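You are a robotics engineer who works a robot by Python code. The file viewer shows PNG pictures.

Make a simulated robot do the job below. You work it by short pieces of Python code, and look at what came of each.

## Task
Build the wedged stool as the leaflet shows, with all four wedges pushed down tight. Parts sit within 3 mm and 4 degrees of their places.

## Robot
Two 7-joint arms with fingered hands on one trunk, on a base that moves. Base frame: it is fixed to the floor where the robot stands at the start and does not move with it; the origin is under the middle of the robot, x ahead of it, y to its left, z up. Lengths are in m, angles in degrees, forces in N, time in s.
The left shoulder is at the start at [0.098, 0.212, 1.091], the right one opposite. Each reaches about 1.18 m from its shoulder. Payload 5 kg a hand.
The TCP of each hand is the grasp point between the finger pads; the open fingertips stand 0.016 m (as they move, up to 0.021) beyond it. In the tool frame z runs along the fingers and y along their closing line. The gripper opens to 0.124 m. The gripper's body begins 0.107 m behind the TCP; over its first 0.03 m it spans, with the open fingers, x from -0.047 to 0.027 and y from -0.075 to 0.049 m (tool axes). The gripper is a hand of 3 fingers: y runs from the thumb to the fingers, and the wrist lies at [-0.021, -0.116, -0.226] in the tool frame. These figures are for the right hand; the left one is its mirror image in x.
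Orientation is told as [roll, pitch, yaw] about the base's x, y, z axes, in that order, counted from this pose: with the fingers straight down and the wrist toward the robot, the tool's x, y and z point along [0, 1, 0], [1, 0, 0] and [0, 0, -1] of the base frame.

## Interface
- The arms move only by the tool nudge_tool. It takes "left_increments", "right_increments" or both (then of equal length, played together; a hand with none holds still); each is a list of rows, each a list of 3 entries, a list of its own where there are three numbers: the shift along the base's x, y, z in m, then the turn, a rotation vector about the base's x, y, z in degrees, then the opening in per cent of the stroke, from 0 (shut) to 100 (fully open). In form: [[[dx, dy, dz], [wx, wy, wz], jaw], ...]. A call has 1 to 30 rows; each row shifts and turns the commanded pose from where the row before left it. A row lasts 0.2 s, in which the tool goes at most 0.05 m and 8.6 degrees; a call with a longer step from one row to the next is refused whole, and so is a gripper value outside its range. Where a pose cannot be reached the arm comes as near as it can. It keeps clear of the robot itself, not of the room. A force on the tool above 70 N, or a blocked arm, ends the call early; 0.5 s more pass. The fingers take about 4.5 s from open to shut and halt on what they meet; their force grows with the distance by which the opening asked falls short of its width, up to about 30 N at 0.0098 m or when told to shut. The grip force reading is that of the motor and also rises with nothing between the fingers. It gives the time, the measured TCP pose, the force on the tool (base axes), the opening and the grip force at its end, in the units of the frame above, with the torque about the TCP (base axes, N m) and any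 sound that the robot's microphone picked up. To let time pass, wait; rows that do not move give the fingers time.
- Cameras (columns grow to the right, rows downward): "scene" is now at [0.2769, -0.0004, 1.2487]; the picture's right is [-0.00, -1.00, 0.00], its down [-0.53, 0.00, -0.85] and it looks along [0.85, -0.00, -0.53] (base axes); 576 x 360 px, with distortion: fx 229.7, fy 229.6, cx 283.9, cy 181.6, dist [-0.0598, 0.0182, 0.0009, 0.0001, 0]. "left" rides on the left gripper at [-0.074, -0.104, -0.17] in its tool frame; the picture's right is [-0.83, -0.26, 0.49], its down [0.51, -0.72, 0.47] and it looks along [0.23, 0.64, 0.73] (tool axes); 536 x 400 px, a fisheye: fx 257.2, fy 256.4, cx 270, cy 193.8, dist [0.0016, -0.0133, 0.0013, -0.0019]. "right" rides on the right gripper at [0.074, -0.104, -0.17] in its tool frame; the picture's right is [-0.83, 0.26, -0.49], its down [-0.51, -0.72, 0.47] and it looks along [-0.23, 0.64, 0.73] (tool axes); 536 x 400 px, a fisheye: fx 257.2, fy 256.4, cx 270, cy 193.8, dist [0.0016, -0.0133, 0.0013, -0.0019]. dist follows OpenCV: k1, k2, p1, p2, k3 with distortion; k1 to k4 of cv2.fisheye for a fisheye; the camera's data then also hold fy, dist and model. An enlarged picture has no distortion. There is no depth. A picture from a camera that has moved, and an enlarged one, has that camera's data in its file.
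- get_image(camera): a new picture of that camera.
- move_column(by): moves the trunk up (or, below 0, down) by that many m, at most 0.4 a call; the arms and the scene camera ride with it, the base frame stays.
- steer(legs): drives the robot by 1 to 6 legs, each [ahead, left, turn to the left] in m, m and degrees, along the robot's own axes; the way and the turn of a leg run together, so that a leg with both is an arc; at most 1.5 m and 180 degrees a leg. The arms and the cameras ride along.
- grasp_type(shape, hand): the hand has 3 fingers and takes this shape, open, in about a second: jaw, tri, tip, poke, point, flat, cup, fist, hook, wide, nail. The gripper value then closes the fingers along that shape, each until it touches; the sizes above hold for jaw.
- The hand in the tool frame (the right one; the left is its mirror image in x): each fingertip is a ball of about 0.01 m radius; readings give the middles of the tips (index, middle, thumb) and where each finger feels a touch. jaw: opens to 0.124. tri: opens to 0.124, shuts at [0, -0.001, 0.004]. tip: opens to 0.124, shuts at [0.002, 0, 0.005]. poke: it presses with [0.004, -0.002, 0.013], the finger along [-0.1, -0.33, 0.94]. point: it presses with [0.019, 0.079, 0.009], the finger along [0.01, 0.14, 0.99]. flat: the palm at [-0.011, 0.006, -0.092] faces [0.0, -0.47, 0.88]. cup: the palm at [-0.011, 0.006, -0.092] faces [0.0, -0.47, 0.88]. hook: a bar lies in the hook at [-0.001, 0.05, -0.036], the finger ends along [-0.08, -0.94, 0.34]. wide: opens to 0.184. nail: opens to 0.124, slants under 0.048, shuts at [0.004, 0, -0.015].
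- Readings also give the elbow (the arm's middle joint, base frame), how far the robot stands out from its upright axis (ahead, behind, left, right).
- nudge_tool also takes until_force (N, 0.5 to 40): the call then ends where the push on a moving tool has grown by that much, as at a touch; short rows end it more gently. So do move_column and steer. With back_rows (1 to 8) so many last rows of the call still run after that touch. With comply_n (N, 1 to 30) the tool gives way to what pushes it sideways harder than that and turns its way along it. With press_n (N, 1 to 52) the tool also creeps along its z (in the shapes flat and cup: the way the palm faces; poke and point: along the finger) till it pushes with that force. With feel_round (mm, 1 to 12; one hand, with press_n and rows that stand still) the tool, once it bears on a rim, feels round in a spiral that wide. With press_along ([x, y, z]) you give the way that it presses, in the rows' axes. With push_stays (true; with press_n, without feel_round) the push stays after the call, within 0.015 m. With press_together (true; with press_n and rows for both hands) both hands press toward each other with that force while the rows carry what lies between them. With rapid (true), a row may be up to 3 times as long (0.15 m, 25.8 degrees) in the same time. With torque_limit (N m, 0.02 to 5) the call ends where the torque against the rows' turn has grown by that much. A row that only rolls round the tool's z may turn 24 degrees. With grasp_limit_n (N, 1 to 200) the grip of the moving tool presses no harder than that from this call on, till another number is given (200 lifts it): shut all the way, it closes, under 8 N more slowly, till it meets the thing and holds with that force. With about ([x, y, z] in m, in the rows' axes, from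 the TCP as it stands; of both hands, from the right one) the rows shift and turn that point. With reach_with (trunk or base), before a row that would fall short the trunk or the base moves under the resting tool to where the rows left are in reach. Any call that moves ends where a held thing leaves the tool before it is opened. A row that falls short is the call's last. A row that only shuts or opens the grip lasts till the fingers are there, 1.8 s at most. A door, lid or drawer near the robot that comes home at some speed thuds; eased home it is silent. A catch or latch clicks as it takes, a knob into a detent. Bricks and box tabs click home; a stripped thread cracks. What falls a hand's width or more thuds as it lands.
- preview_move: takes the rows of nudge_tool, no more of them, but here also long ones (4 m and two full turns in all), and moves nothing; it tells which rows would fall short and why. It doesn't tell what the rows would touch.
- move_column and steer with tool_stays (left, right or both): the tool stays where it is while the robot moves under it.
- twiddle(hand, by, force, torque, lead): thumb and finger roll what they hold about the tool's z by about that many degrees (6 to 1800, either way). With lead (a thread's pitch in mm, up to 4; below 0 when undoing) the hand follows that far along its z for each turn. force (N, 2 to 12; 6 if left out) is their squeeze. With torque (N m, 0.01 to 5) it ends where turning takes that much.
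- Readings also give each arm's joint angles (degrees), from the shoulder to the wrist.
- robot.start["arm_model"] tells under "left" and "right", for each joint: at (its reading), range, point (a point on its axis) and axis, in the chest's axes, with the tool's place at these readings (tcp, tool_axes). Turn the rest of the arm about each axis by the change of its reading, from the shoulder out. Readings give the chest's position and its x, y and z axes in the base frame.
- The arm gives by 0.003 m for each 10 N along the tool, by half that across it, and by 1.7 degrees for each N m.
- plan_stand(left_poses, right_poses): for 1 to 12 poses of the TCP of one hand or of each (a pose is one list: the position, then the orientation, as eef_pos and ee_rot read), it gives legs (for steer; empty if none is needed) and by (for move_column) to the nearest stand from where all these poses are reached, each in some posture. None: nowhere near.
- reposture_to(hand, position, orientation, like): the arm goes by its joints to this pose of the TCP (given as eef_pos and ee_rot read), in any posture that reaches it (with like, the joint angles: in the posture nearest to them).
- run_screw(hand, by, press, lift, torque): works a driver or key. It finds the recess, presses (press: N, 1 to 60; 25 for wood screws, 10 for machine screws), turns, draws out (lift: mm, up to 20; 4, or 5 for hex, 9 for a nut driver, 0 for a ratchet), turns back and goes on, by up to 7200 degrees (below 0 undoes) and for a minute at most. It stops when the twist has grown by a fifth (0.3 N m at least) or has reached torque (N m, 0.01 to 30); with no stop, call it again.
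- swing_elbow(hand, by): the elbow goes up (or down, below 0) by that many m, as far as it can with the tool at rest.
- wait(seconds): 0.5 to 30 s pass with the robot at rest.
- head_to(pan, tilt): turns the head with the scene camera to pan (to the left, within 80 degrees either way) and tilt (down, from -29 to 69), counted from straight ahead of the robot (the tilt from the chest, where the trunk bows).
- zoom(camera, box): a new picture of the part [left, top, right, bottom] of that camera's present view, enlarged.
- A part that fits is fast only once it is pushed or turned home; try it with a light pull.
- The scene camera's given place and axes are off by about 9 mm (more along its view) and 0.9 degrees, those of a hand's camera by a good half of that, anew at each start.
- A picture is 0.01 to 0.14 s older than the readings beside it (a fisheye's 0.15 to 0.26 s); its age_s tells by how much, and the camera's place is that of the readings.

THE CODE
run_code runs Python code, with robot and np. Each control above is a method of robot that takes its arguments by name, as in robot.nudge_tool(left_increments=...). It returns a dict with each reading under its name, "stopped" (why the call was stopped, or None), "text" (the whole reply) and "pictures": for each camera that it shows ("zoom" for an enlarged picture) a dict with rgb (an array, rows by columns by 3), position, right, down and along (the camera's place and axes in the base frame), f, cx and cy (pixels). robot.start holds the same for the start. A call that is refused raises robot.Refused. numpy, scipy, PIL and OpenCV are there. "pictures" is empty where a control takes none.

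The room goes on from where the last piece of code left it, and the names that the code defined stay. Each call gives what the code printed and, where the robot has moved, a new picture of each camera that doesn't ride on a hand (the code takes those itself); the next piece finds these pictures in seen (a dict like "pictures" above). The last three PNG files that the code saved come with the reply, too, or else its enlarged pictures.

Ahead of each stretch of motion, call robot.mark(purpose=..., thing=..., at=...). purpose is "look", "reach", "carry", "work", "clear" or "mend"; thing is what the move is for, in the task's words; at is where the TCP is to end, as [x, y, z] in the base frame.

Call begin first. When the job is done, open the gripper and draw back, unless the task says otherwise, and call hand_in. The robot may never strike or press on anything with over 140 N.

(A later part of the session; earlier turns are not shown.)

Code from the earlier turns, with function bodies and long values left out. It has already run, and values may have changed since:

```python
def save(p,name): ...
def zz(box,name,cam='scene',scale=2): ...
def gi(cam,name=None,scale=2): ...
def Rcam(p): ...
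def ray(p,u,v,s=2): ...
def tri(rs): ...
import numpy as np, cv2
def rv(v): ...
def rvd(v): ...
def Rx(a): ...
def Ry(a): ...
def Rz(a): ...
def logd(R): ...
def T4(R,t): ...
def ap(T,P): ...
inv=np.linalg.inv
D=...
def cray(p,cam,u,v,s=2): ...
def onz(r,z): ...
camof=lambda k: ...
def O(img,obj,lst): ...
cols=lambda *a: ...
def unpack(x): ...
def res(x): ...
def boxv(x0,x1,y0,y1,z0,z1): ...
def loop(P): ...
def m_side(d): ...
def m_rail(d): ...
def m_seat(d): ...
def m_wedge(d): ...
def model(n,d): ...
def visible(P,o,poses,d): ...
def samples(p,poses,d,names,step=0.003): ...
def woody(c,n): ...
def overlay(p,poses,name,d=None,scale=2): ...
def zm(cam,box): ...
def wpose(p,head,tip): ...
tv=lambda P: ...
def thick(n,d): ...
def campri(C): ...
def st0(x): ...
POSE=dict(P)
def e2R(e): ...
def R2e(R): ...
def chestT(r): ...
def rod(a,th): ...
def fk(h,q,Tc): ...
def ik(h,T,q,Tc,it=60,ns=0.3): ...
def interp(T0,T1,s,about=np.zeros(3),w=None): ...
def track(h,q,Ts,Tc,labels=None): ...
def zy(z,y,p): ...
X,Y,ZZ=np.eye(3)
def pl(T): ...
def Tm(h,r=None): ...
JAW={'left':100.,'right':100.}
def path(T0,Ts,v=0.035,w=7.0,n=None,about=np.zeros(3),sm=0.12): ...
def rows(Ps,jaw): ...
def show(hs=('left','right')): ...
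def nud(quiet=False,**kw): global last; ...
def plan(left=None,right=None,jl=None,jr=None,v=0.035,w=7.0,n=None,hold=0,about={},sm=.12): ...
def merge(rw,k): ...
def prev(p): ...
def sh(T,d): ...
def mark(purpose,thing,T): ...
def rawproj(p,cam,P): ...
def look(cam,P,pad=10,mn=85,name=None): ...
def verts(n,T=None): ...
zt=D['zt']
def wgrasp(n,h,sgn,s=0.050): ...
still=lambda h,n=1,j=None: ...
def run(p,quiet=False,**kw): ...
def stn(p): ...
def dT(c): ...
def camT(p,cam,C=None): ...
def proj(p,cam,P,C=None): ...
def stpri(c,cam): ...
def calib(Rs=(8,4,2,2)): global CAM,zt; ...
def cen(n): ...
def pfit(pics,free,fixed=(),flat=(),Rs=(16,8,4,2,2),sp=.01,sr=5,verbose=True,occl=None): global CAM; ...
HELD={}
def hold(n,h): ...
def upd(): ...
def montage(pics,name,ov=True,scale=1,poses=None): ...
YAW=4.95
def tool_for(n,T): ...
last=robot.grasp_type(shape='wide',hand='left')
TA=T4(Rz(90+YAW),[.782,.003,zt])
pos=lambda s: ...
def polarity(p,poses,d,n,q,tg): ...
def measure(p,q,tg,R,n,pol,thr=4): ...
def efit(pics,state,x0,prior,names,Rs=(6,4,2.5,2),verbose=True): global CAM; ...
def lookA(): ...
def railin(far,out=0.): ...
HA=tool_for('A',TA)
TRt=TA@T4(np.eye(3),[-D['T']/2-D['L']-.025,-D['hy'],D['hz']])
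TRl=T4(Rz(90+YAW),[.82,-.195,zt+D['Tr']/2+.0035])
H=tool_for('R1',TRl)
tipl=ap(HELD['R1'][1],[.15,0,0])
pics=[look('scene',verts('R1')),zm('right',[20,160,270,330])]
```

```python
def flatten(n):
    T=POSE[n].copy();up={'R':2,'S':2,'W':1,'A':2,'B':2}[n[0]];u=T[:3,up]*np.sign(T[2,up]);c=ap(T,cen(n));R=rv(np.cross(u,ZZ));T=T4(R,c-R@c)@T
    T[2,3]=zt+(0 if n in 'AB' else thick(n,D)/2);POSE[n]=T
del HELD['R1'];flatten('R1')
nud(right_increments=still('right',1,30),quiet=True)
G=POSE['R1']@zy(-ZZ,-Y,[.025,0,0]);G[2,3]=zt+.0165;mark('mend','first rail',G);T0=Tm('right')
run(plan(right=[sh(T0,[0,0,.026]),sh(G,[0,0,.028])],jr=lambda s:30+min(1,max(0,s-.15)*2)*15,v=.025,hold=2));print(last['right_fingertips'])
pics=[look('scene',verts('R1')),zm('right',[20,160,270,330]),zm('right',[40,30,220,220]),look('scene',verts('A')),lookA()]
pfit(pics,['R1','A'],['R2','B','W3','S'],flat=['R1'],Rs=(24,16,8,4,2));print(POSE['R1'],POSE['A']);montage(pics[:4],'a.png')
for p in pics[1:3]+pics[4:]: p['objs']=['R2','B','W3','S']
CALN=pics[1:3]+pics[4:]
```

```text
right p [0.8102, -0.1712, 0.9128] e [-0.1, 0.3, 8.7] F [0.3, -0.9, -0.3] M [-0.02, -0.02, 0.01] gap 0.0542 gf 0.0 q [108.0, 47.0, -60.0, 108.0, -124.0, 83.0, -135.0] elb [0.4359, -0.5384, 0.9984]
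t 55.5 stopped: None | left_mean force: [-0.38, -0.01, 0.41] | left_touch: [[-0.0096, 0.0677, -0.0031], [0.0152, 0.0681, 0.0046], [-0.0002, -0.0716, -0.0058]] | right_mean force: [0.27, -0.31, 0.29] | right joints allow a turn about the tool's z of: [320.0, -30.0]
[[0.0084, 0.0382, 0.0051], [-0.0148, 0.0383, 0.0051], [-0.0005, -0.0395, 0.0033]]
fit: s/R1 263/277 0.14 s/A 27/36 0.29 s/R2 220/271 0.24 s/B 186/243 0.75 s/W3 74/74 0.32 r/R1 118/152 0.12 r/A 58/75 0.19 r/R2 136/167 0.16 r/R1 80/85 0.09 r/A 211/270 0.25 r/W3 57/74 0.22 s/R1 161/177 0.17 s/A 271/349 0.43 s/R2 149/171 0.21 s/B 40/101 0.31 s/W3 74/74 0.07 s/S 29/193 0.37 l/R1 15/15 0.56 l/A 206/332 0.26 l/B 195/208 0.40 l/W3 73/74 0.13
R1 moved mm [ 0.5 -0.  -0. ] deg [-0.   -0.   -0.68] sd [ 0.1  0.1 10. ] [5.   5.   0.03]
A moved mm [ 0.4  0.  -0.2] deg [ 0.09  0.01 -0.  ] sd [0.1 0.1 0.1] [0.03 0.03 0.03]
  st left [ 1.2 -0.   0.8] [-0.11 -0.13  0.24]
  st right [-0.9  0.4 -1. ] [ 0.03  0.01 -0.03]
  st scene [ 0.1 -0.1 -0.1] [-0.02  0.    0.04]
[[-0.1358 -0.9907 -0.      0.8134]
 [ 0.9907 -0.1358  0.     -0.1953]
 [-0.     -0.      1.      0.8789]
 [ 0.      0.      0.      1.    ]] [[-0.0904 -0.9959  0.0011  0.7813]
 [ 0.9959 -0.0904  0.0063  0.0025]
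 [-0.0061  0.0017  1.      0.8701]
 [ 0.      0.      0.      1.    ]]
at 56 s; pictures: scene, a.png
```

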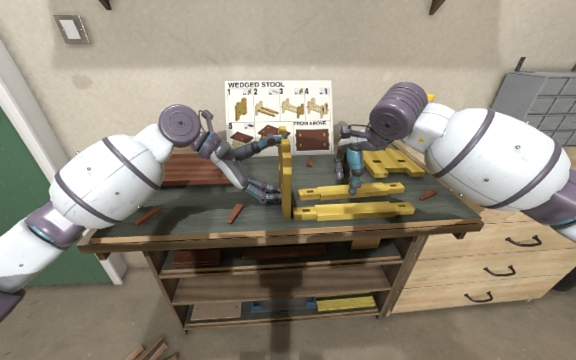

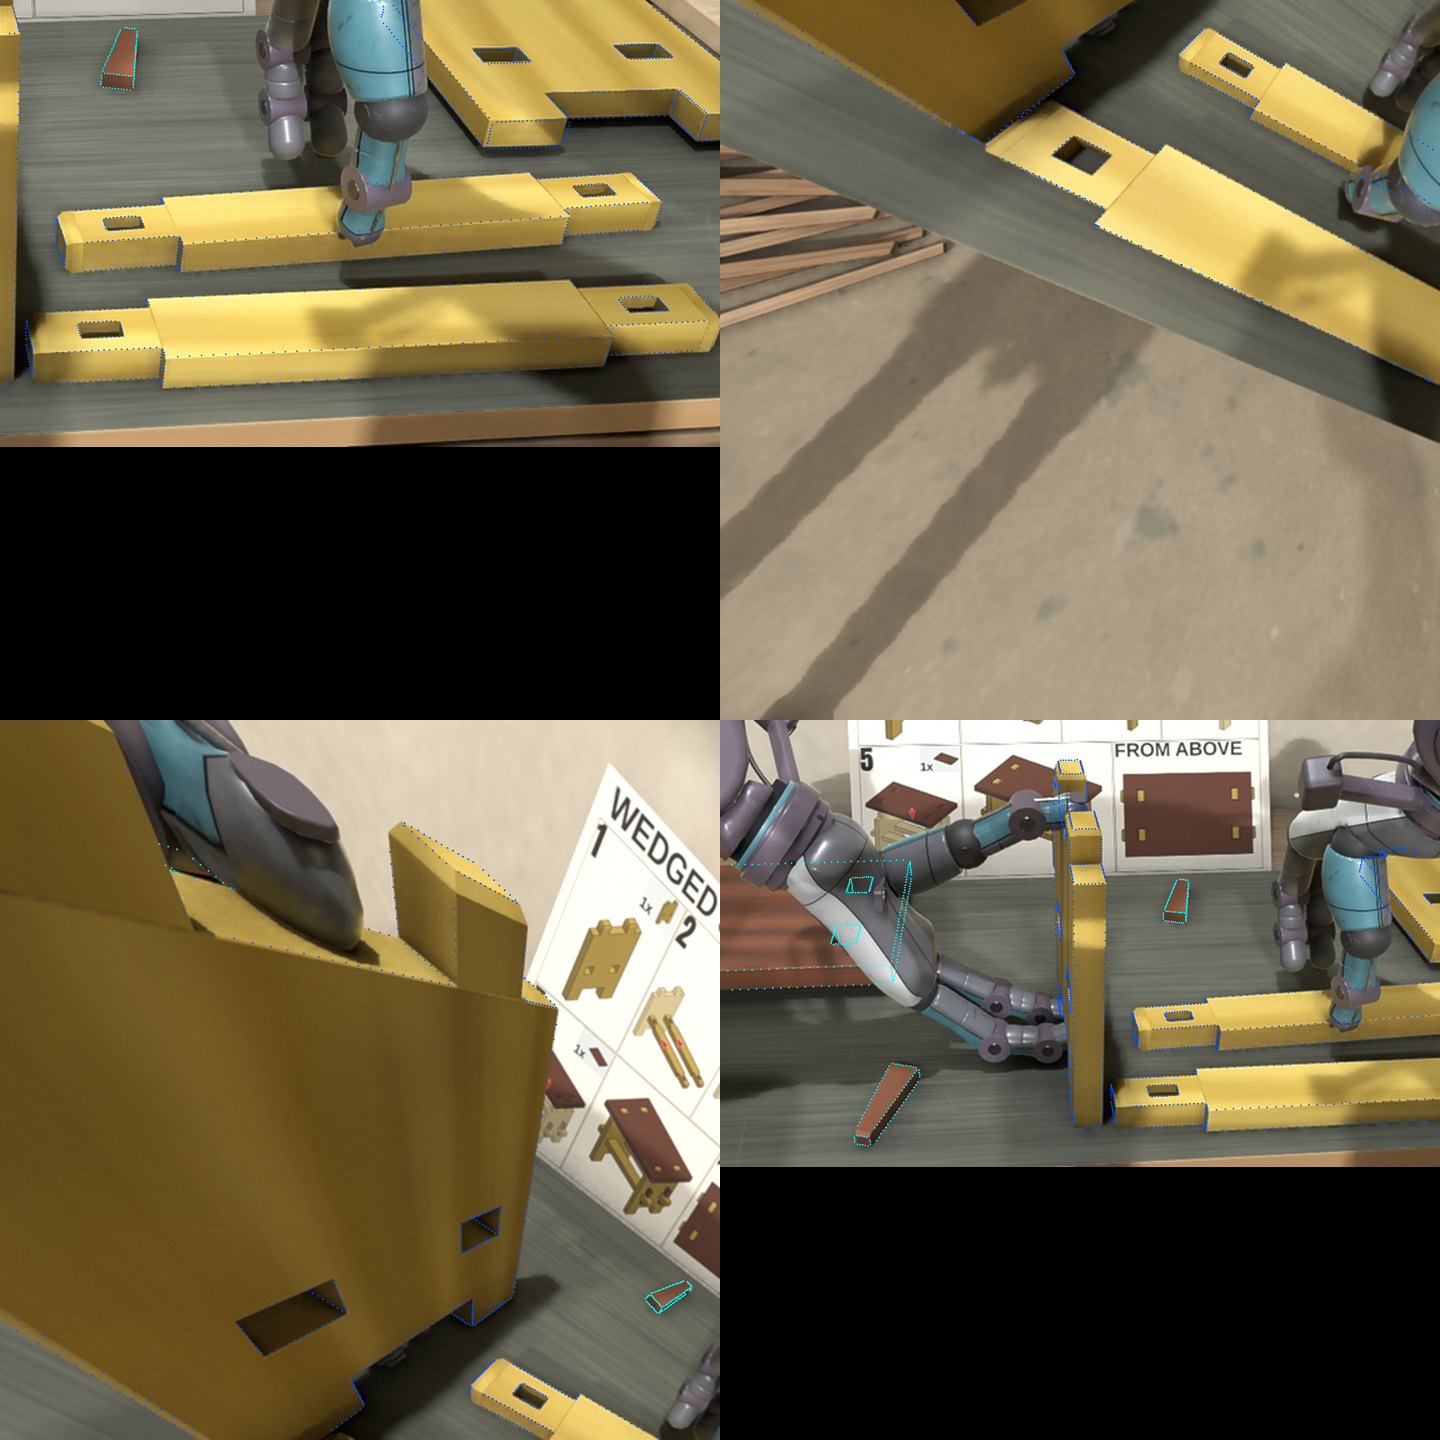

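```python
pfit(pics,['R1','A','B'],['R2','W3','S'],flat=['R1','B'],Rs=(8,4,2),verbose=False)
G=POSE['R1']@zy(-ZZ,-Y,[.02,0,0]);G[2,3]=zt+.0165
run(plan(right=G,v=.012),quiet=True);nud(right_increments=still('right',1,0));hold('R1','right');T0=Tm('right')
TRt=railin(True,D['L']-D['Ls']+.012);H=tool_for('R1',TRt);mark('carry','first rail',H)
run(plan(right=[sh(T0,[0,0,.03]),H],v=.02,hold=3));upd()
def railpics(n):
    tip=ap(POSE[n],[[.2,0,0],[.1,0,0]])
    return [look('scene',np.r_[verts('A'),verts(n)]),look('scene',tip),look('right',ap(POSE[n],[[.2,0,0],[.03,0,0]]),pad=25),lookA()]
def relA(n):
    T=inv(POSE['A'])@POSE[n];t=ap(T,[D['L'],0,0]);print(n,'tip in A (mm) out,y,z',np.round([-t[0]*1000-D['T']*500,(abs(t[1])-D['hy'])*1000*np.sign(t[1]),(t[2]-D['hz'])*1000],1),'rot',logd(T[:3,:3]).round(1))
pics=railpics('R1');pfit(pics,['R1','A'],['R2','W3','S'],Rs=(40,24,16,8,4,2));relA('R1');montage(pics,'a.png')
for i in range(3):
    last=robot.wait(seconds=.5);pics=railpics('R1');pfit(pics,['R1','A'],['R2','W3','S'],Rs=(24,16,8,4,2),verbose=False);relA('R1')
```

```text
R1 moved mm [ 0.2  0.  -0. ] deg [-0.    0.    0.06] sd [ 0.1  0.1 10. ] [5.   5.   0.03]
A moved mm [0.1 0.  0. ] deg [-0.   -0.03 -0.02] sd [0.1 0.1 0.1] [0.03 0.03 0.03]
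B moved mm [ 2.1  0.1 -0. ] deg [ 0.   -0.   -0.66] sd [ 0.1  0.1 10. ] [5.   5.   0.06]
right p [0.8092, -0.1762, 0.8858] e [0.0, -0.2, 7.8] F [0.6, -0.9, 0.8] M [0.01, 0.01, -0.01] gap 0.0356 gf 30.1 q [105.0, 47.0, -61.0, 108.0, -126.0, 81.0, -134.0] elb [0.4273, -0.5404, 0.9882]
t 58.3 stopped: None | left_mean force: [-0.55, -0.05, 0.51] | left_touch: [[-0.0098, 0.068, -0.0032], [0.0144, 0.0679, 0.0049], [0.0001, -0.0724, -0.0063]] | right_mean force: [-0.03, 0.01, 0.17] | right_touch: [[0.0091, 0.0201, 0.005], [-0.0159, 0.021, 0.0036], [0.0002, -0.0206, 0.0026]] | right joints allow a turn about the tool's z of: [320.0, -30.0]
right p [0.8402, -0.1494, 0.9562] e [0.0, -0.1, 5.1] F [0.0, -0.5, -1.0] M [0.03, 0.03, 0.0] gap 0.0353 gf 29.4 q [112.0, 41.0, -60.0, 102.0, -124.0, 87.0, -134.0] elb [0.4705, -0.5035, 1.0223]
t 60.4 stopped: None | left_mean force: [-0.75, -0.07, 0.87] | left_touch: [[-0.0102, 0.0676, -0.0034], [0.0155, 0.0686, 0.005], [0.0, -0.0714, -0.0062]] | right_mean force: [0.08, -0.01, -0.93] | right_touch: [[0.008, 0.021, 0.0052], [-0.0157, 0.0213, 0.0048], [0.0003, -0.0216, 0.0031]] | right joints allow a turn about the tool's z of: [320.0, -30.0]
fit: s/R1 233/253 0.24 s/A 254/349 0.36 s/R2 260/277 0.17 s/W3 14/19 0.07 s/R1 108/110 0.25 s/A 179/214 0.42 s/W3 15/19 0.75 r/R1 114/128 0.29 r/A 73/109 0.20 r/W3 59/74 0.35 l/A 216/332 0.21 l/W3 73/74 0.17
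R1 moved mm [-2.7 -0.4  1. ] deg [ 0.69 -0.22  0.86] sd [0.2 0.1 0.1] [0.04 0.12 0.06]
A moved mm [-0.4  0.1 -0.1] deg [ 0.1  -0.06 -0.3 ] sd [0.1 0.1 0.1] [0.03 0.03 0.03]
  st left [-0.1  0.6  0.7] [-0.06  0.04  0.18]
  st right [-0.7 -0.6 -0.2] [ 0.03 -0.02  0.  ]
  st scene [ 0.1  0.1 -0.1] [-0.01 -0.    0.03]
R1 tip in A (mm) out,y,z [10.5  2.8  2.8] rot [-0.2 -1.   0.9]
R1 moved mm [ 0.1  0.  -0.1] deg [0.01 0.01 0.02] sd [0.2 0.1 0.1] [0.04 0.12 0.06]
A moved mm [0. 0. 0.] deg [ 0.01 -0.01 -0.02] sd [0.1 0.1 0.1] [0.03 0.03 0.03]
R1 tip in A (mm) out,y,z [10.5  2.8  2.7] rot [-0.2 -1.   1. ]
R1 moved mm [-0. -0. -0.] deg [-0.    0.01 -0.01] sd [0.2 0.1 0.1] [0.04 0.12 0.06]
A moved mm [-0. -0.  0.] deg [0.01 0.   0.01] sd [0.1 0.1 0.1] [0.03 0.03 0.03]
R1 tip in A (mm) out,y,z [10.6  2.8  2.7] rot [-0.2 -1.   1. ]
R1 moved mm [-0.1 -0.  -0. ] deg [-0.02 -0.09 -0.57] sd [0.2 0.1 0.1] [0.04 0.12 0.06]
A moved mm [ 0. -0. -0.] deg [ 0.01  0.01 -0.02] sd [0.1 0.1 0.1] [0.03 0.03 0.03]
R1 tip in A (mm) out,y,z [10.5  1.4  2.6] rot [-0.3 -1.   0.4]
at 62 s; pictures: scene, a.png
```

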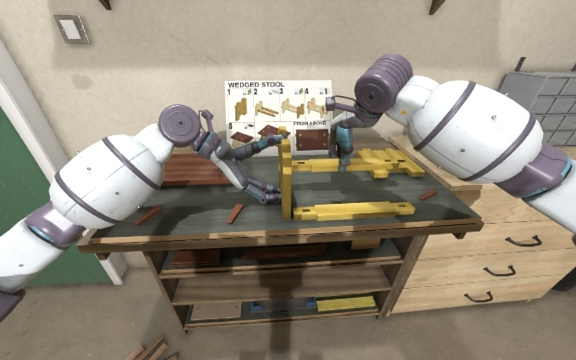

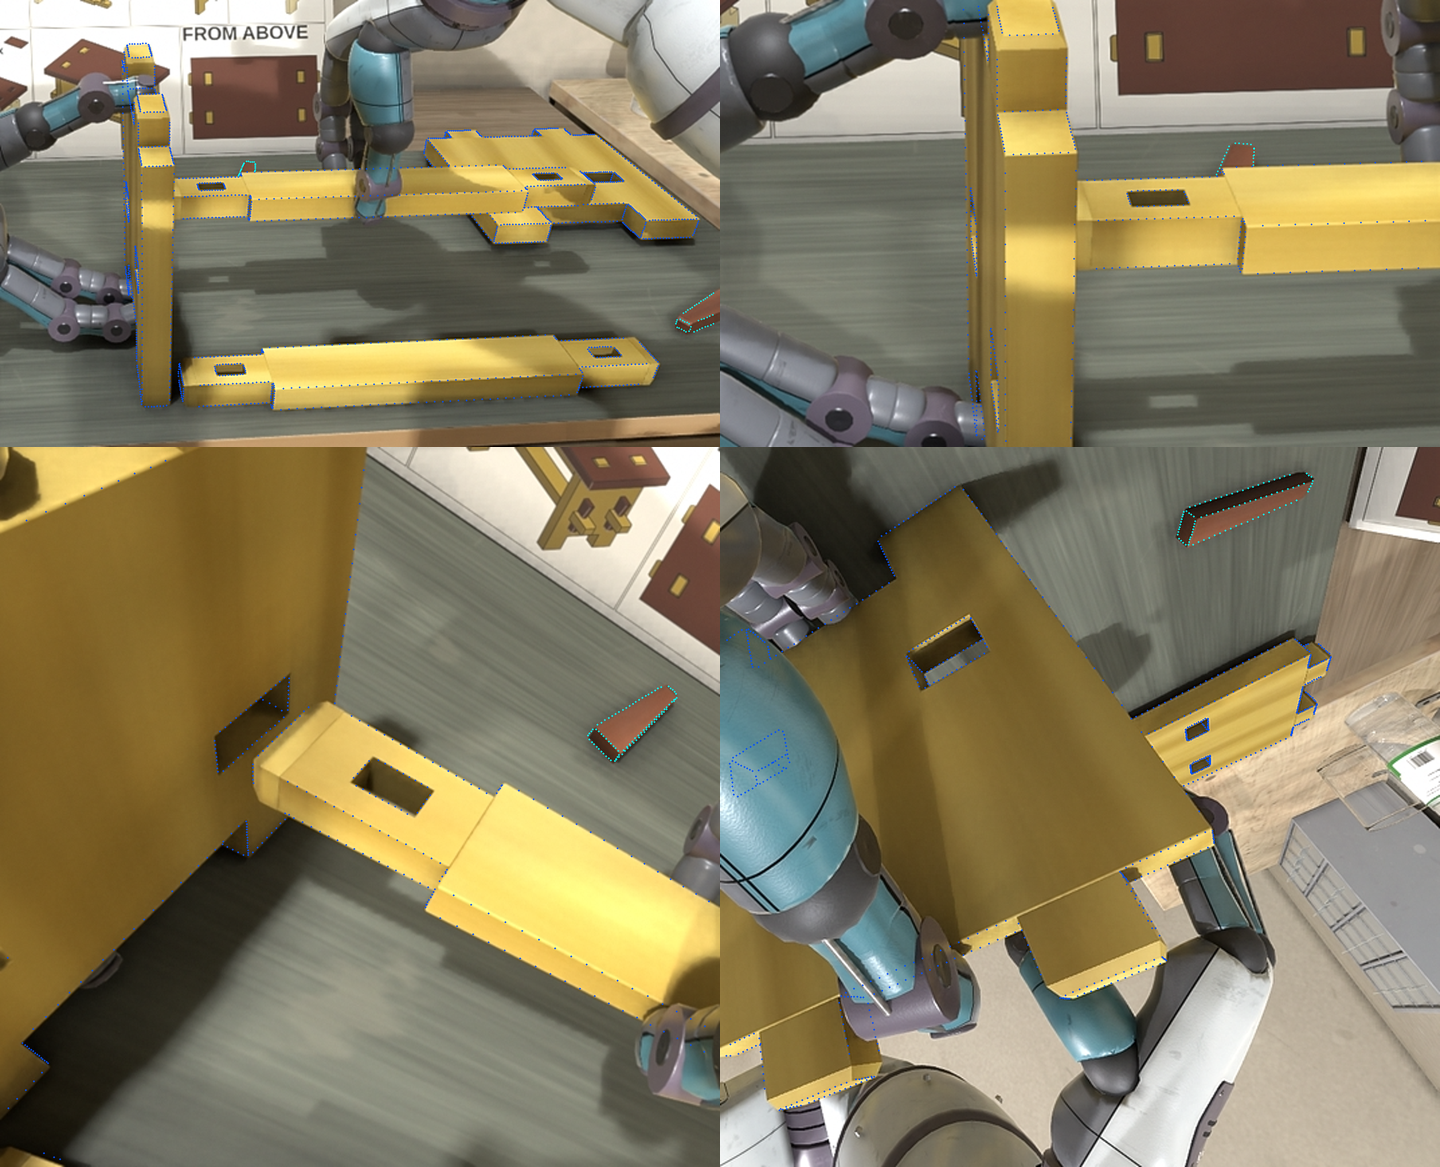

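```python
hold('R1','right');hold('A','left');TL=D['L']-D['Ls']
mark('work','first rail',tool_for('R1',railin(True)))
run(plan(right=tool_for('R1',railin(True,TL+.003)),v=.005,w=1,hold=2),quiet=True);upd()
pics=railpics('R1');pfit(pics,['R1','A'],['R2','W3','S'],Rs=(24,16,8,4,2),verbose=False);relA('R1');hold('R1','right');hold('A','left')
run(plan(right=[tool_for('R1',railin(True,TL+.001)),tool_for('R1',railin(True,TL-.02))],v=.004,w=1,sm=.04,hold=2),until_force=3.5);upd()
pics=railpics('R1');pfit(pics,['R1','A'],['R2','W3','S'],Rs=(24,16,8,4,2),verbose=False);relA('R1');montage(pics,'a.png')
```

```text
R1 moved mm [ 0.4  0.5 -2.2] deg [ 0.1  -0.01  0.  ] sd [0.2 0.1 0.1] [0.04 0.13 0.06]
A moved mm [ 0.3  0.1 -0.1] deg [-0.14 -0.03  0.16] sd [0.1 0.1 0.1] [0.03 0.03 0.02]
R1 tip in A (mm) out,y,z [ 2.9 -0.2  0.1] rot [-0.1 -0.1 -0.1]
right p [0.8383, -0.1197, 0.9578] e [-1.4, 0.6, 4.8] F [-1.0, -1.5, -0.5] M [0.03, -0.02, 0.05] gap 0.0348 gf 29.7 q [113.0, 38.0, -62.0, 102.0, -126.0, 90.0, -131.0] elb [0.4879, -0.4806, 1.0224]
t 65.2 stopped: None | left_mean force: [-0.31, -0.26, 0.75] | left_touch: [[-0.0101, 0.0677, -0.0036], [0.0142, 0.0682, 0.0053], [0.0003, -0.0719, -0.006]] | right_mean force: [-0.26, 0.22, -0.52] | right_touch: [[0.0087, 0.0207, 0.0046], [-0.016, 0.0207, 0.0043], [0.0004, -0.0209, 0.0029]] | right joints allow a turn about the tool's z of: [320.0, -30.0]
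R1 moved mm [-0.9 -0.1  0.4] deg [ 0.03  0.07 -0.29] sd [0.2 0.1 0.1] [0.04 0.14 0.06]
A moved mm [-0.1 -0.1  0.1] deg [0.15 0.03 0.08] sd [0.1 0.1 0.1] [0.02 0.03 0.02]
R1 tip in A (mm) out,y,z [-19.6  -0.1  -0.4] rot [ 0.5  0.3 -0.2]
at 65 s; pictures: scene, a.png
```

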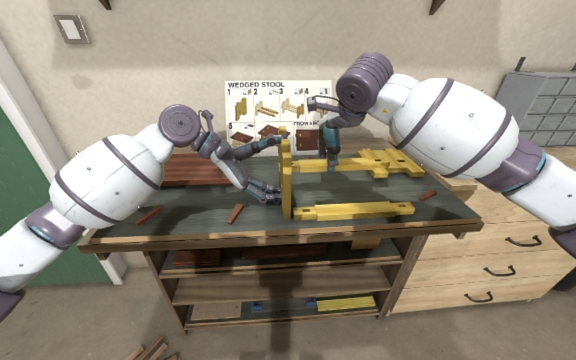

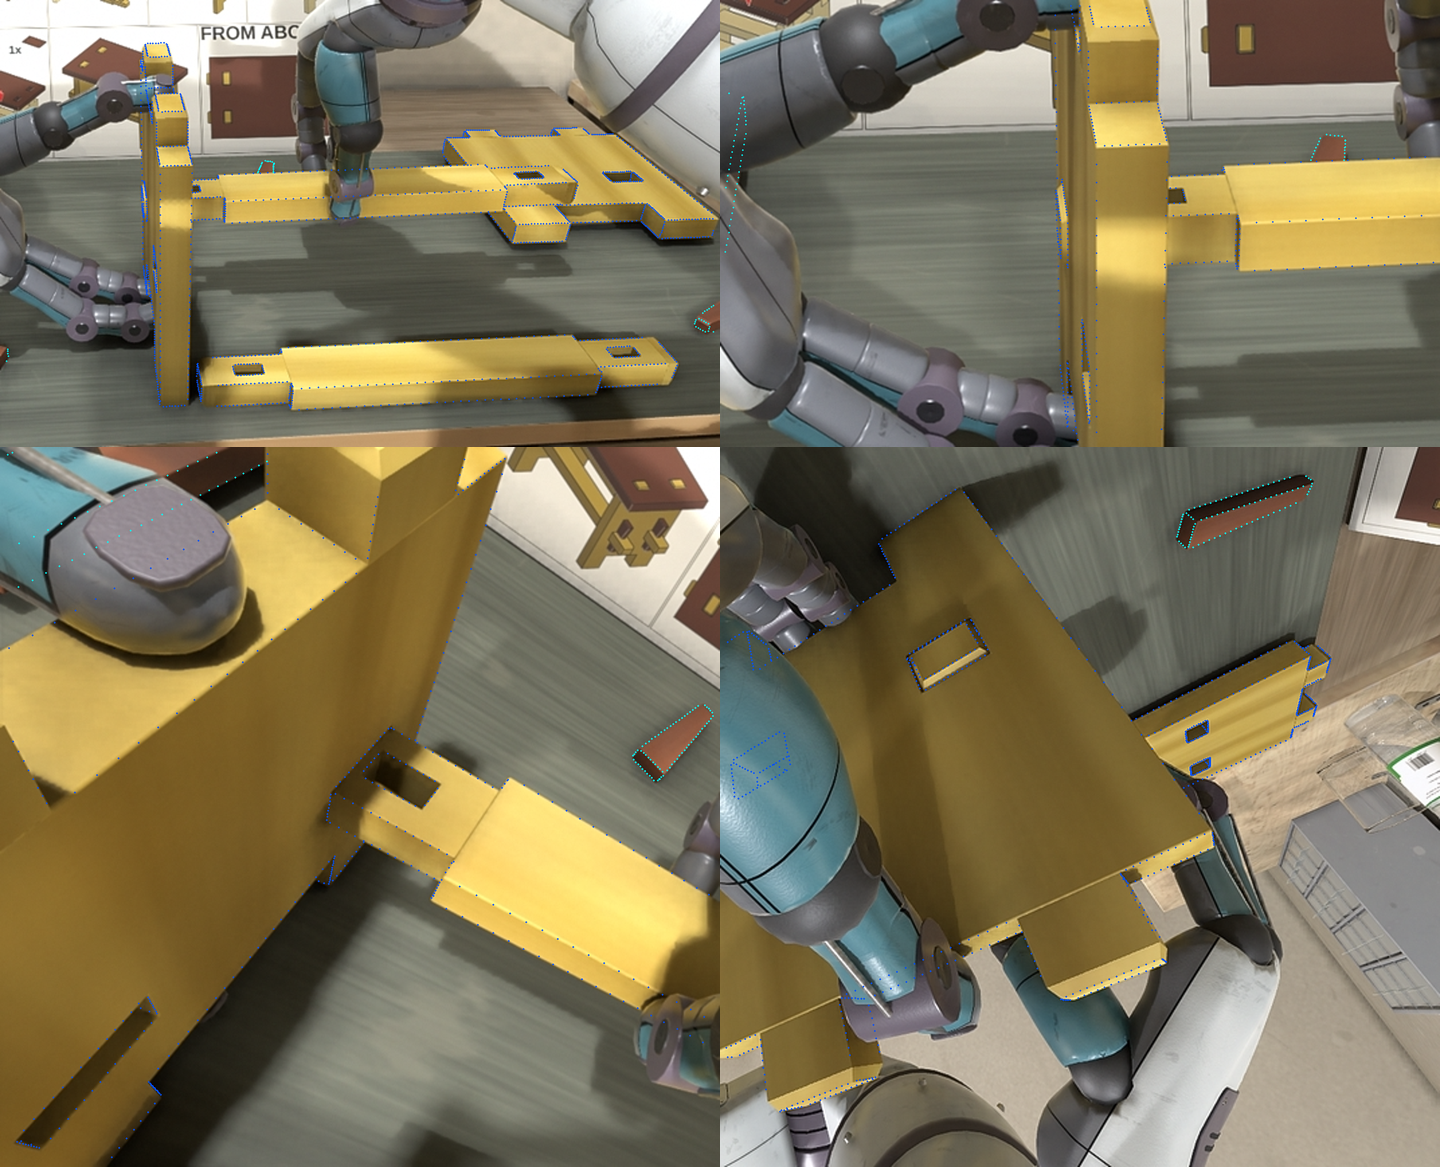

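```python
hold('R1','right');hold('A','left')
ax=POSE['A'][:3,0]
def line(h,d,steps,j=None,hold=0):
    d=np.array(d,float);d/=np.linalg.norm(d);return [[(d*s).tolist(),[0,0,0],JAW[h] if j is None else j] for s in steps]+still(h,hold,j)
nud(right_increments=line('right',ax,[.005]*6+[.003,.002,.0015,.001,.001],hold=2),until_force=4);upd()
pics=railpics('R1');pfit(pics,['R1','A'],['R2','W3','S'],Rs=(24,16,8,4,2),verbose=False);relA('R1');print(TL);montage(pics,'a.png')
```

```text
right p [0.8357, -0.083, 0.957] e [-1.4, 0.6, 4.8] F [0.3, -2.1, -0.6] M [0.02, 0.01, 0.04] gap 0.0351 gf 30.3 q [114.0, 35.0, -63.0, 101.0, -127.0, 91.0, -129.0] elb [0.5018, -0.4599, 1.0267]
t 68.0 stopped: None | left_mean force: [-0.45, 1.71, 0.64] | left_touch: [[-0.0095, 0.0675, -0.0032], [0.0153, 0.0685, 0.0045], [-0.0002, -0.0717, -0.0066]] | right_mean force: [0.82, -2.64, -0.8] | right_touch: [[0.0075, 0.0208, 0.0047], [-0.0155, 0.0216, 0.0051], [0.0003, -0.0211, 0.0029]] | right joints allow a turn about the tool's z of: [310.0, -40.0]
R1 moved mm [0.9 0.6 0.9] deg [ 0.02 -0.15  0.52] sd [0.2 0.1 0.1] [0.04 0.14 0.07]
A moved mm [-0.6 -2.5 -0.3] deg [-0.26  0.02  0.35] sd [0.1 0.1 0.1] [0.02 0.03 0.02]
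R1 tip in A (mm) out,y,z [-56.1  -0.4  -0.1] rot [ 0.3  0.  -0.1]
0.056618909939536236
at 68 s; pictures: scene, a.png
```

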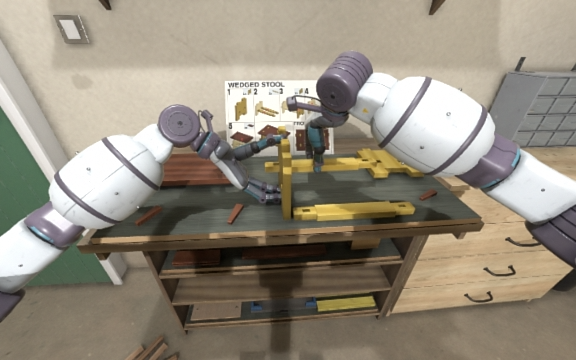

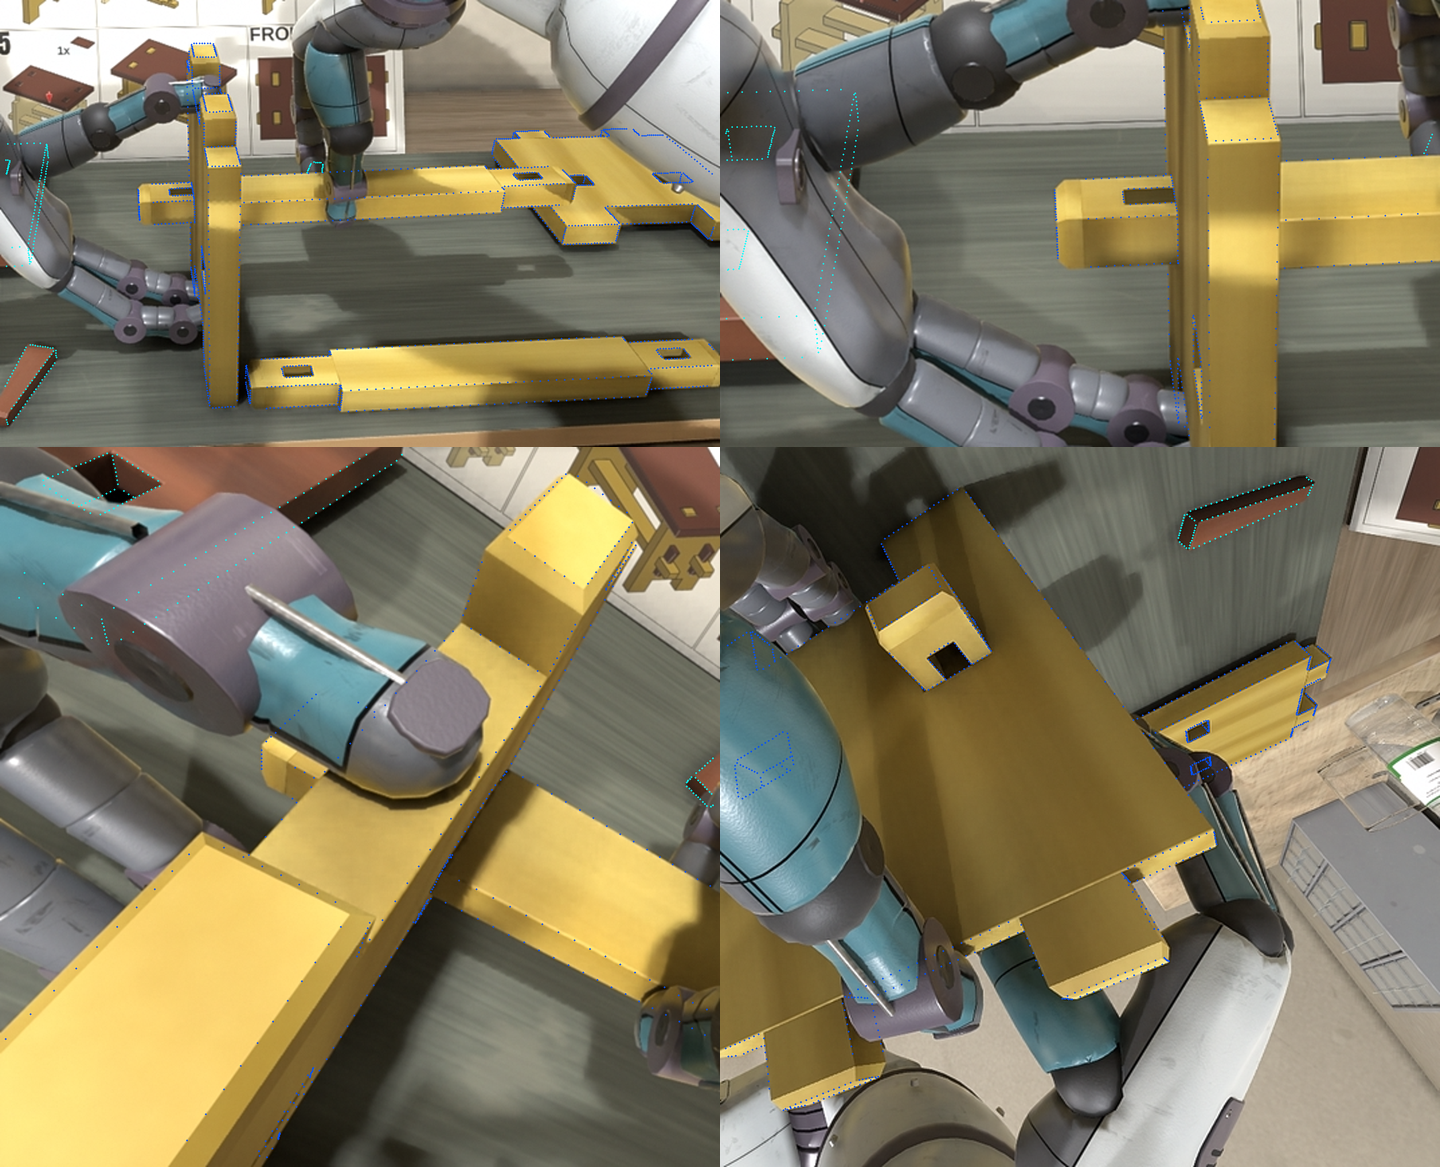

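```python
def rot_about(T,c,w): R=rvd(w);return T4(R,c-R@c)@T
def settle_release(n,far):
    c=ap(POSE['A'],[-D['T']/2,(-1 if far else 1)*D['hy'],D['hz']-.009]);hold(n,'right')
    H=sh(rot_about(Tm('right'),c,-3.5*POSE['A'][:3,1]),[0,0,-.0005])
    run(plan(right=H,w=1.5),quiet=True);upd();del HELD[n]
    nud(right_increments=still('right',2,45))
HA_rel=HELD.pop('A')
settle_release('R1',True);print(POSE['R1'][:3,3])
G=POSE['R2']@zy(-ZZ,-Y,[.02,0,0]);G[2,3]=zt+.0165;T0=Tm('right');mark('reach','second rail',G)
run(plan(right=[sh(T0,[0,0,.035]),sh(G,[0.01,.005,.105]),sh(G,[0,0,.028])],v=.025,hold=2))
pics=[look('scene',np.r_[verts('A'),verts('R1')]),zm('right',[20,160,270,330]),zm('right',[100,30,320,220]),lookA()]
pfit(pics,['R1','A'],['R2','B','W3','S'],Rs=(30,16,8,4,2));relA('R1');montage(pics[:4],'a.png');print(pics[3]['position'],last['left_eef_pos'])
```

```text
right p [0.8337, -0.0823, 0.9515] e [2.4, 0.2, 4.7] F [-0.6, -0.4, 0.3] M [-0.03, -0.03, -0.02] gap 0.0551 gf 0.1 q [112.0, 36.0, -61.0, 102.0, -126.0, 89.0, -128.0] elb [0.4987, -0.4669, 1.0152]
t 70.7 stopped: None | left_mean force: [-0.02, 0.86, 0.93] | left_touch: [[-0.0096, 0.0681, -0.0026], [0.015, 0.0674, 0.0053], [0.0001, -0.0724, -0.0065]] | right_mean force: [0.35, -0.91, -0.46] | right joints allow a turn about the tool's z of: [320.0, -40.0]
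[ 0.8352 -0.1014  0.9448]
right p [0.7222, -0.1588, 0.9156] e [-0.2, 0.3, 5.2] F [0.4, -0.1, 0.4] M [0.0, -0.02, -0.01] gap 0.0552 gf 0.0 q [106.0, 50.0, -60.0, 121.0, -125.0, 90.0, -124.0] elb [0.4131, -0.5599, 0.9995]
t 73.6 stopped: None | left_mean force: [0.45, 0.01, 0.77] | left_touch: [[-0.0099, 0.0679, -0.0019], [0.0147, 0.0684, 0.0053], [-0.0003, -0.072, -0.0064]] | right_mean force: [-0.13, 0.37, -0.5] | right joints allow a turn about the tool's z of: [310.0, -40.0]
fit: s/R1 134/232 0.23 s/A 243/329 0.29 s/R2 229/264 0.15 s/B 98/290 0.10 s/W3 26/28 0.06 r/A 26/41 0.22 r/R2 111/153 0.18 r/R1 68/77 0.29 r/A 127/179 0.22 r/R2 91/101 0.17 r/W3 26/40 0.47 l/R1 71/73 0.20 l/A 171/299 0.24 l/B 206/210 0.14 l/W3 73/74 0.28
R1 moved mm [ 0.6 -1.1 -1.9] deg [ 0.12 -0.32 -0.06] sd [0.3 0.1 0.2] [0.07 0.15 0.11]
A moved mm [ 0.  -0.3 -0.1] deg [ 0.51 -0.01  0.23] sd [0.1 0.1 0.1] [0.03 0.03 0.03]
  st left [1.7 1.2 1.5] [-0.12  0.04  0.21]
  st right [-0.1 -0.6 -0.1] [ 0.05  0.05 -0.01]
  st scene [ 0.1  0.1 -0. ] [-0.02  0.01  0.01]
R1 tip in A (mm) out,y,z [-55.2  -0.    2.5] rot [-0.4 -3.3 -0.5]
[0.839  0.1828 1.0766] [0.7806, 0.0096, 0.9681]
at 74 s; pictures: scene, a.png
```

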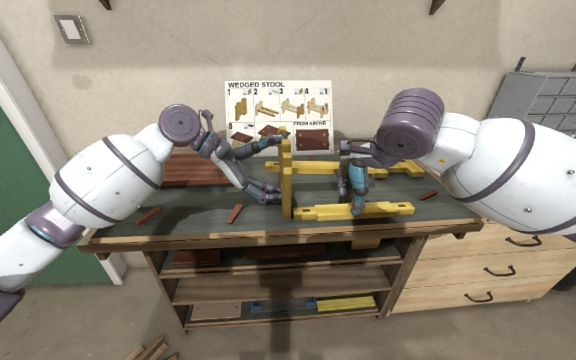

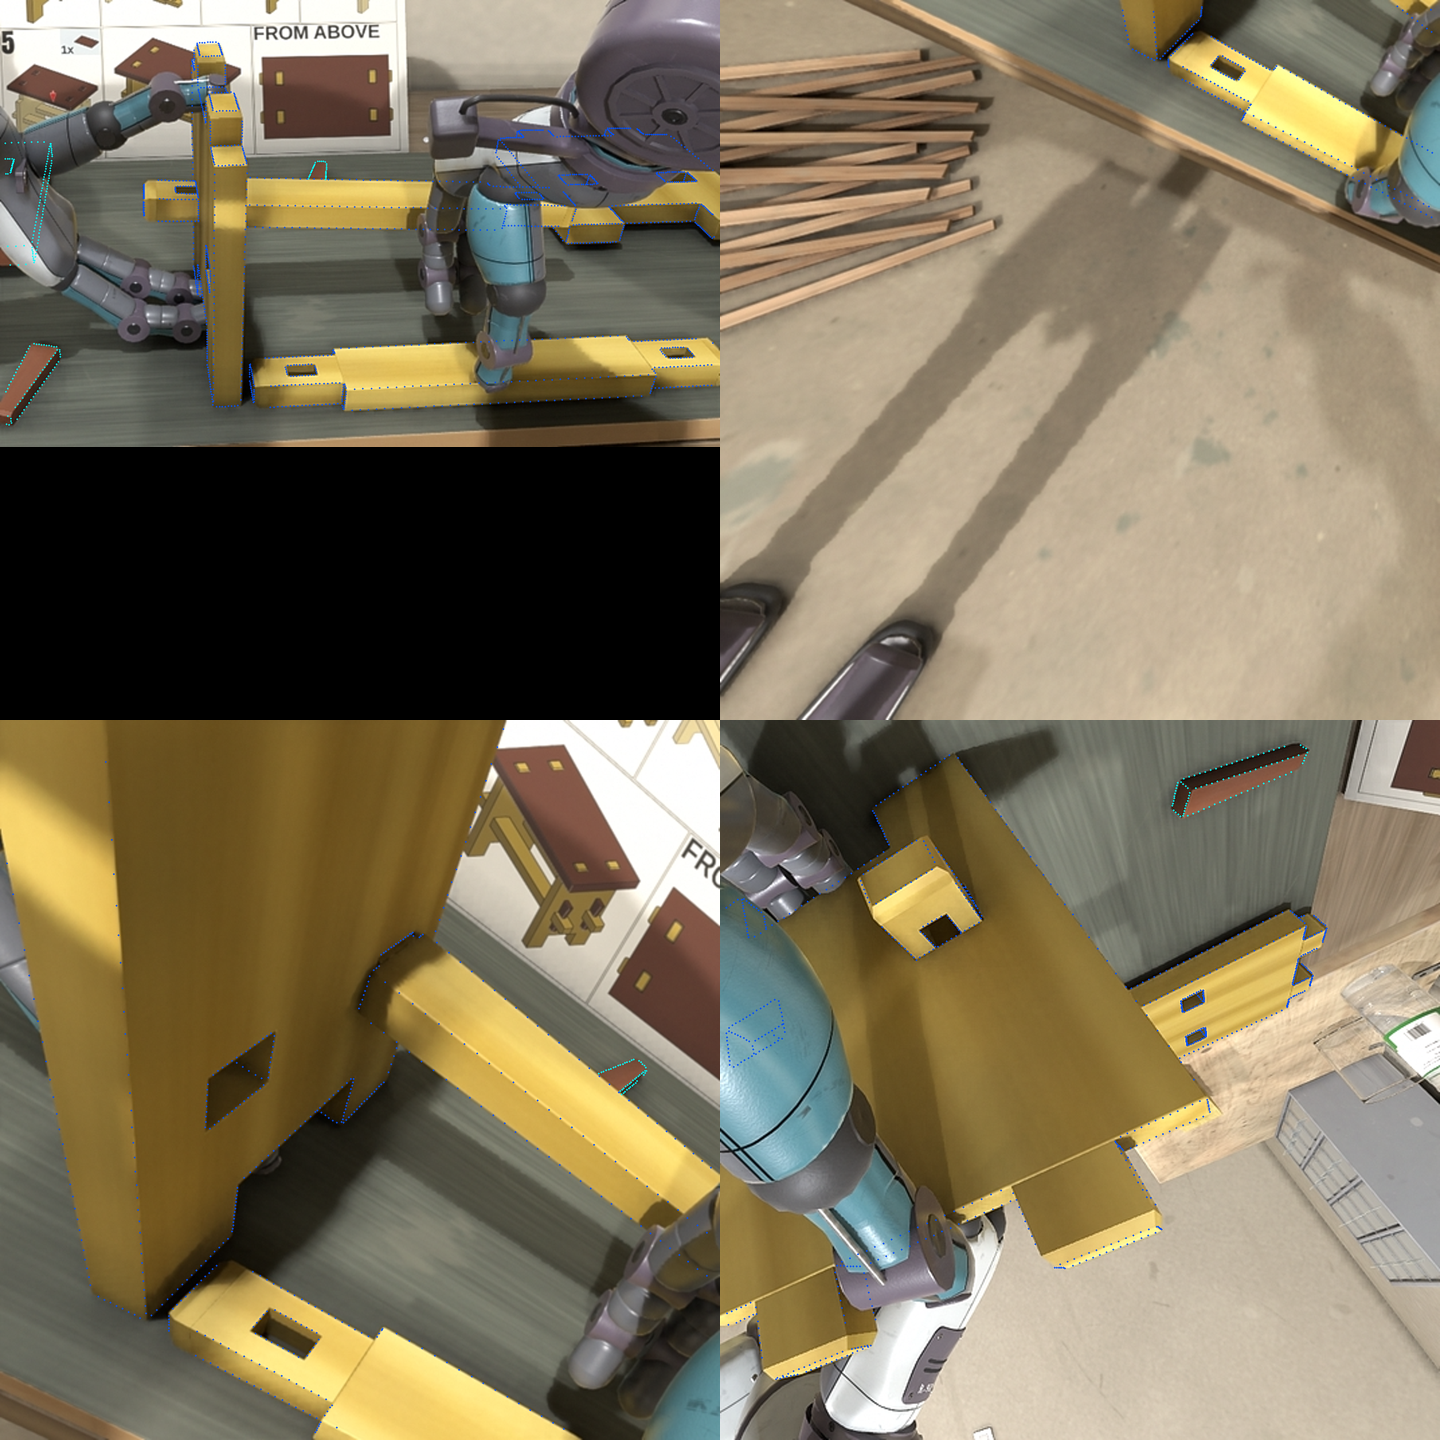

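```python
run(plan(right=G,v=.012),quiet=True);nud(right_increments=still('right',1,0));hold('R2','right');T0=Tm('right')
H=tool_for('R2',railin(False,TL+.006));mark('carry','second rail',H)
run(plan(right=[sh(T0,[0,-.005,.03]),H],v=.02,hold=3));upd()
def railpics(n):
    tip=ap(POSE[n],[[.2,0,0],[.1,0,0]])
    return [look('scene',np.r_[verts('A'),verts(n)]),look('scene',tip),look('right',ap(POSE[n],[[.18,0,0],[.03,0,0]]),pad=35),lookA()]
pics=railpics('R2');pfit(pics,['R2','R1','A'],['B','W3','S'],Rs=(40,24,16,8,4,2));relA('R2');relA('R1');montage(pics,'a.png')
```

```text
right p [0.7207, -0.1581, 0.8865] e [-0.3, -0.1, 5.2] F [0.0, 0.0, 0.4] M [0.0, -0.03, -0.03] gap 0.0348 gf 30.1 q [104.0, 51.0, -61.0, 122.0, -128.0, 88.0, -123.0] elb [0.4039, -0.5615, 0.9855]
t 76.4 stopped: None | left_mean force: [0.13, 0.49, 0.94] | left_touch: [[-0.0103, 0.0685, -0.0033], [0.0141, 0.0681, 0.0045], [0.0011, -0.072, -0.0053]] | right_mean force: [0.14, -0.14, 0.6] | right_touch: [[0.0084, 0.0195, 0.0048], [-0.0147, 0.0197, 0.0051], [0.0007, -0.0223, 0.0045]] | right joints allow a turn about the tool's z of: [310.0, -40.0]
right p [0.751, -0.1507, 0.9552] e [-0.3, -0.1, 5.7] F [0.5, -0.1, -1.7] M [0.02, -0.02, 0.0] gap 0.0342 gf 29.5 q [110.0, 47.0, -59.0, 116.0, -123.0, 91.0, -127.0] elb [0.4382, -0.5453, 1.0194]
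t 78.5 stopped: None | left_mean force: [-0.35, -0.03, 0.99] | left_touch: [[-0.0099, 0.0678, -0.0024], [0.0153, 0.068, 0.0046], [0.0004, -0.0723, -0.0059]] | right_mean force: [0.07, -0.48, -0.82] | right_touch: [[0.0095, 0.0194, 0.0055], [-0.0161, 0.0202, 0.0059], [-0.0004, -0.0215, 0.0028]] | right joints allow a turn about the tool's z of: [310.0, -40.0]
fit: s/R2 238/270 0.26 s/R1 166/227 0.27 s/A 243/326 0.33 s/B 238/310 0.17 s/W3 26/28 0.11 s/R2 115/120 0.31 s/R1 117/121 0.38 s/A 109/146 0.30 s/W3 16/16 0.19 r/R2 101/135 0.22 r/R1 57/72 0.13 r/A 112/158 0.32 r/W3 58/74 0.26 l/R1 72/77 0.16 l/A 177/300 0.23 l/B 201/210 0.12 l/W3 73/74 0.29
R2 moved mm [-1.  -1.5  1.8] deg [0.86 0.01 0.79] sd [0.1 0.1 0.1] [0.04 0.13 0.05]
R1 moved mm [-0.4  0.  -0.1] deg [ 0.04  0.07 -0.06] sd [0.2 0.1 0.1] [0.04 0.11 0.07]
A moved mm [-0.3  0.2  0.1] deg [ 0.07  0.01 -0.14] sd [0.1 0.1 0.1] [0.03 0.03 0.03]
  st left [1.3 1.3 1.4] [-0.14  0.08  0.2 ]
  st right [-0.2 -0.1 -1.1] [ 0.01  0.06 -0.02]
  st scene [ 0.  -0.1 -0. ] [-0.02 -0.01  0.03]
R2 tip in A (mm) out,y,z [5.9 2.1 2.1] rot [-0.1 -0.9  0.6]
R1 tip in A (mm) out,y,z [-55.2   0.    2.4] rot [-0.4 -3.3 -0.5]
at 79 s; pictures: scene, a.png
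```

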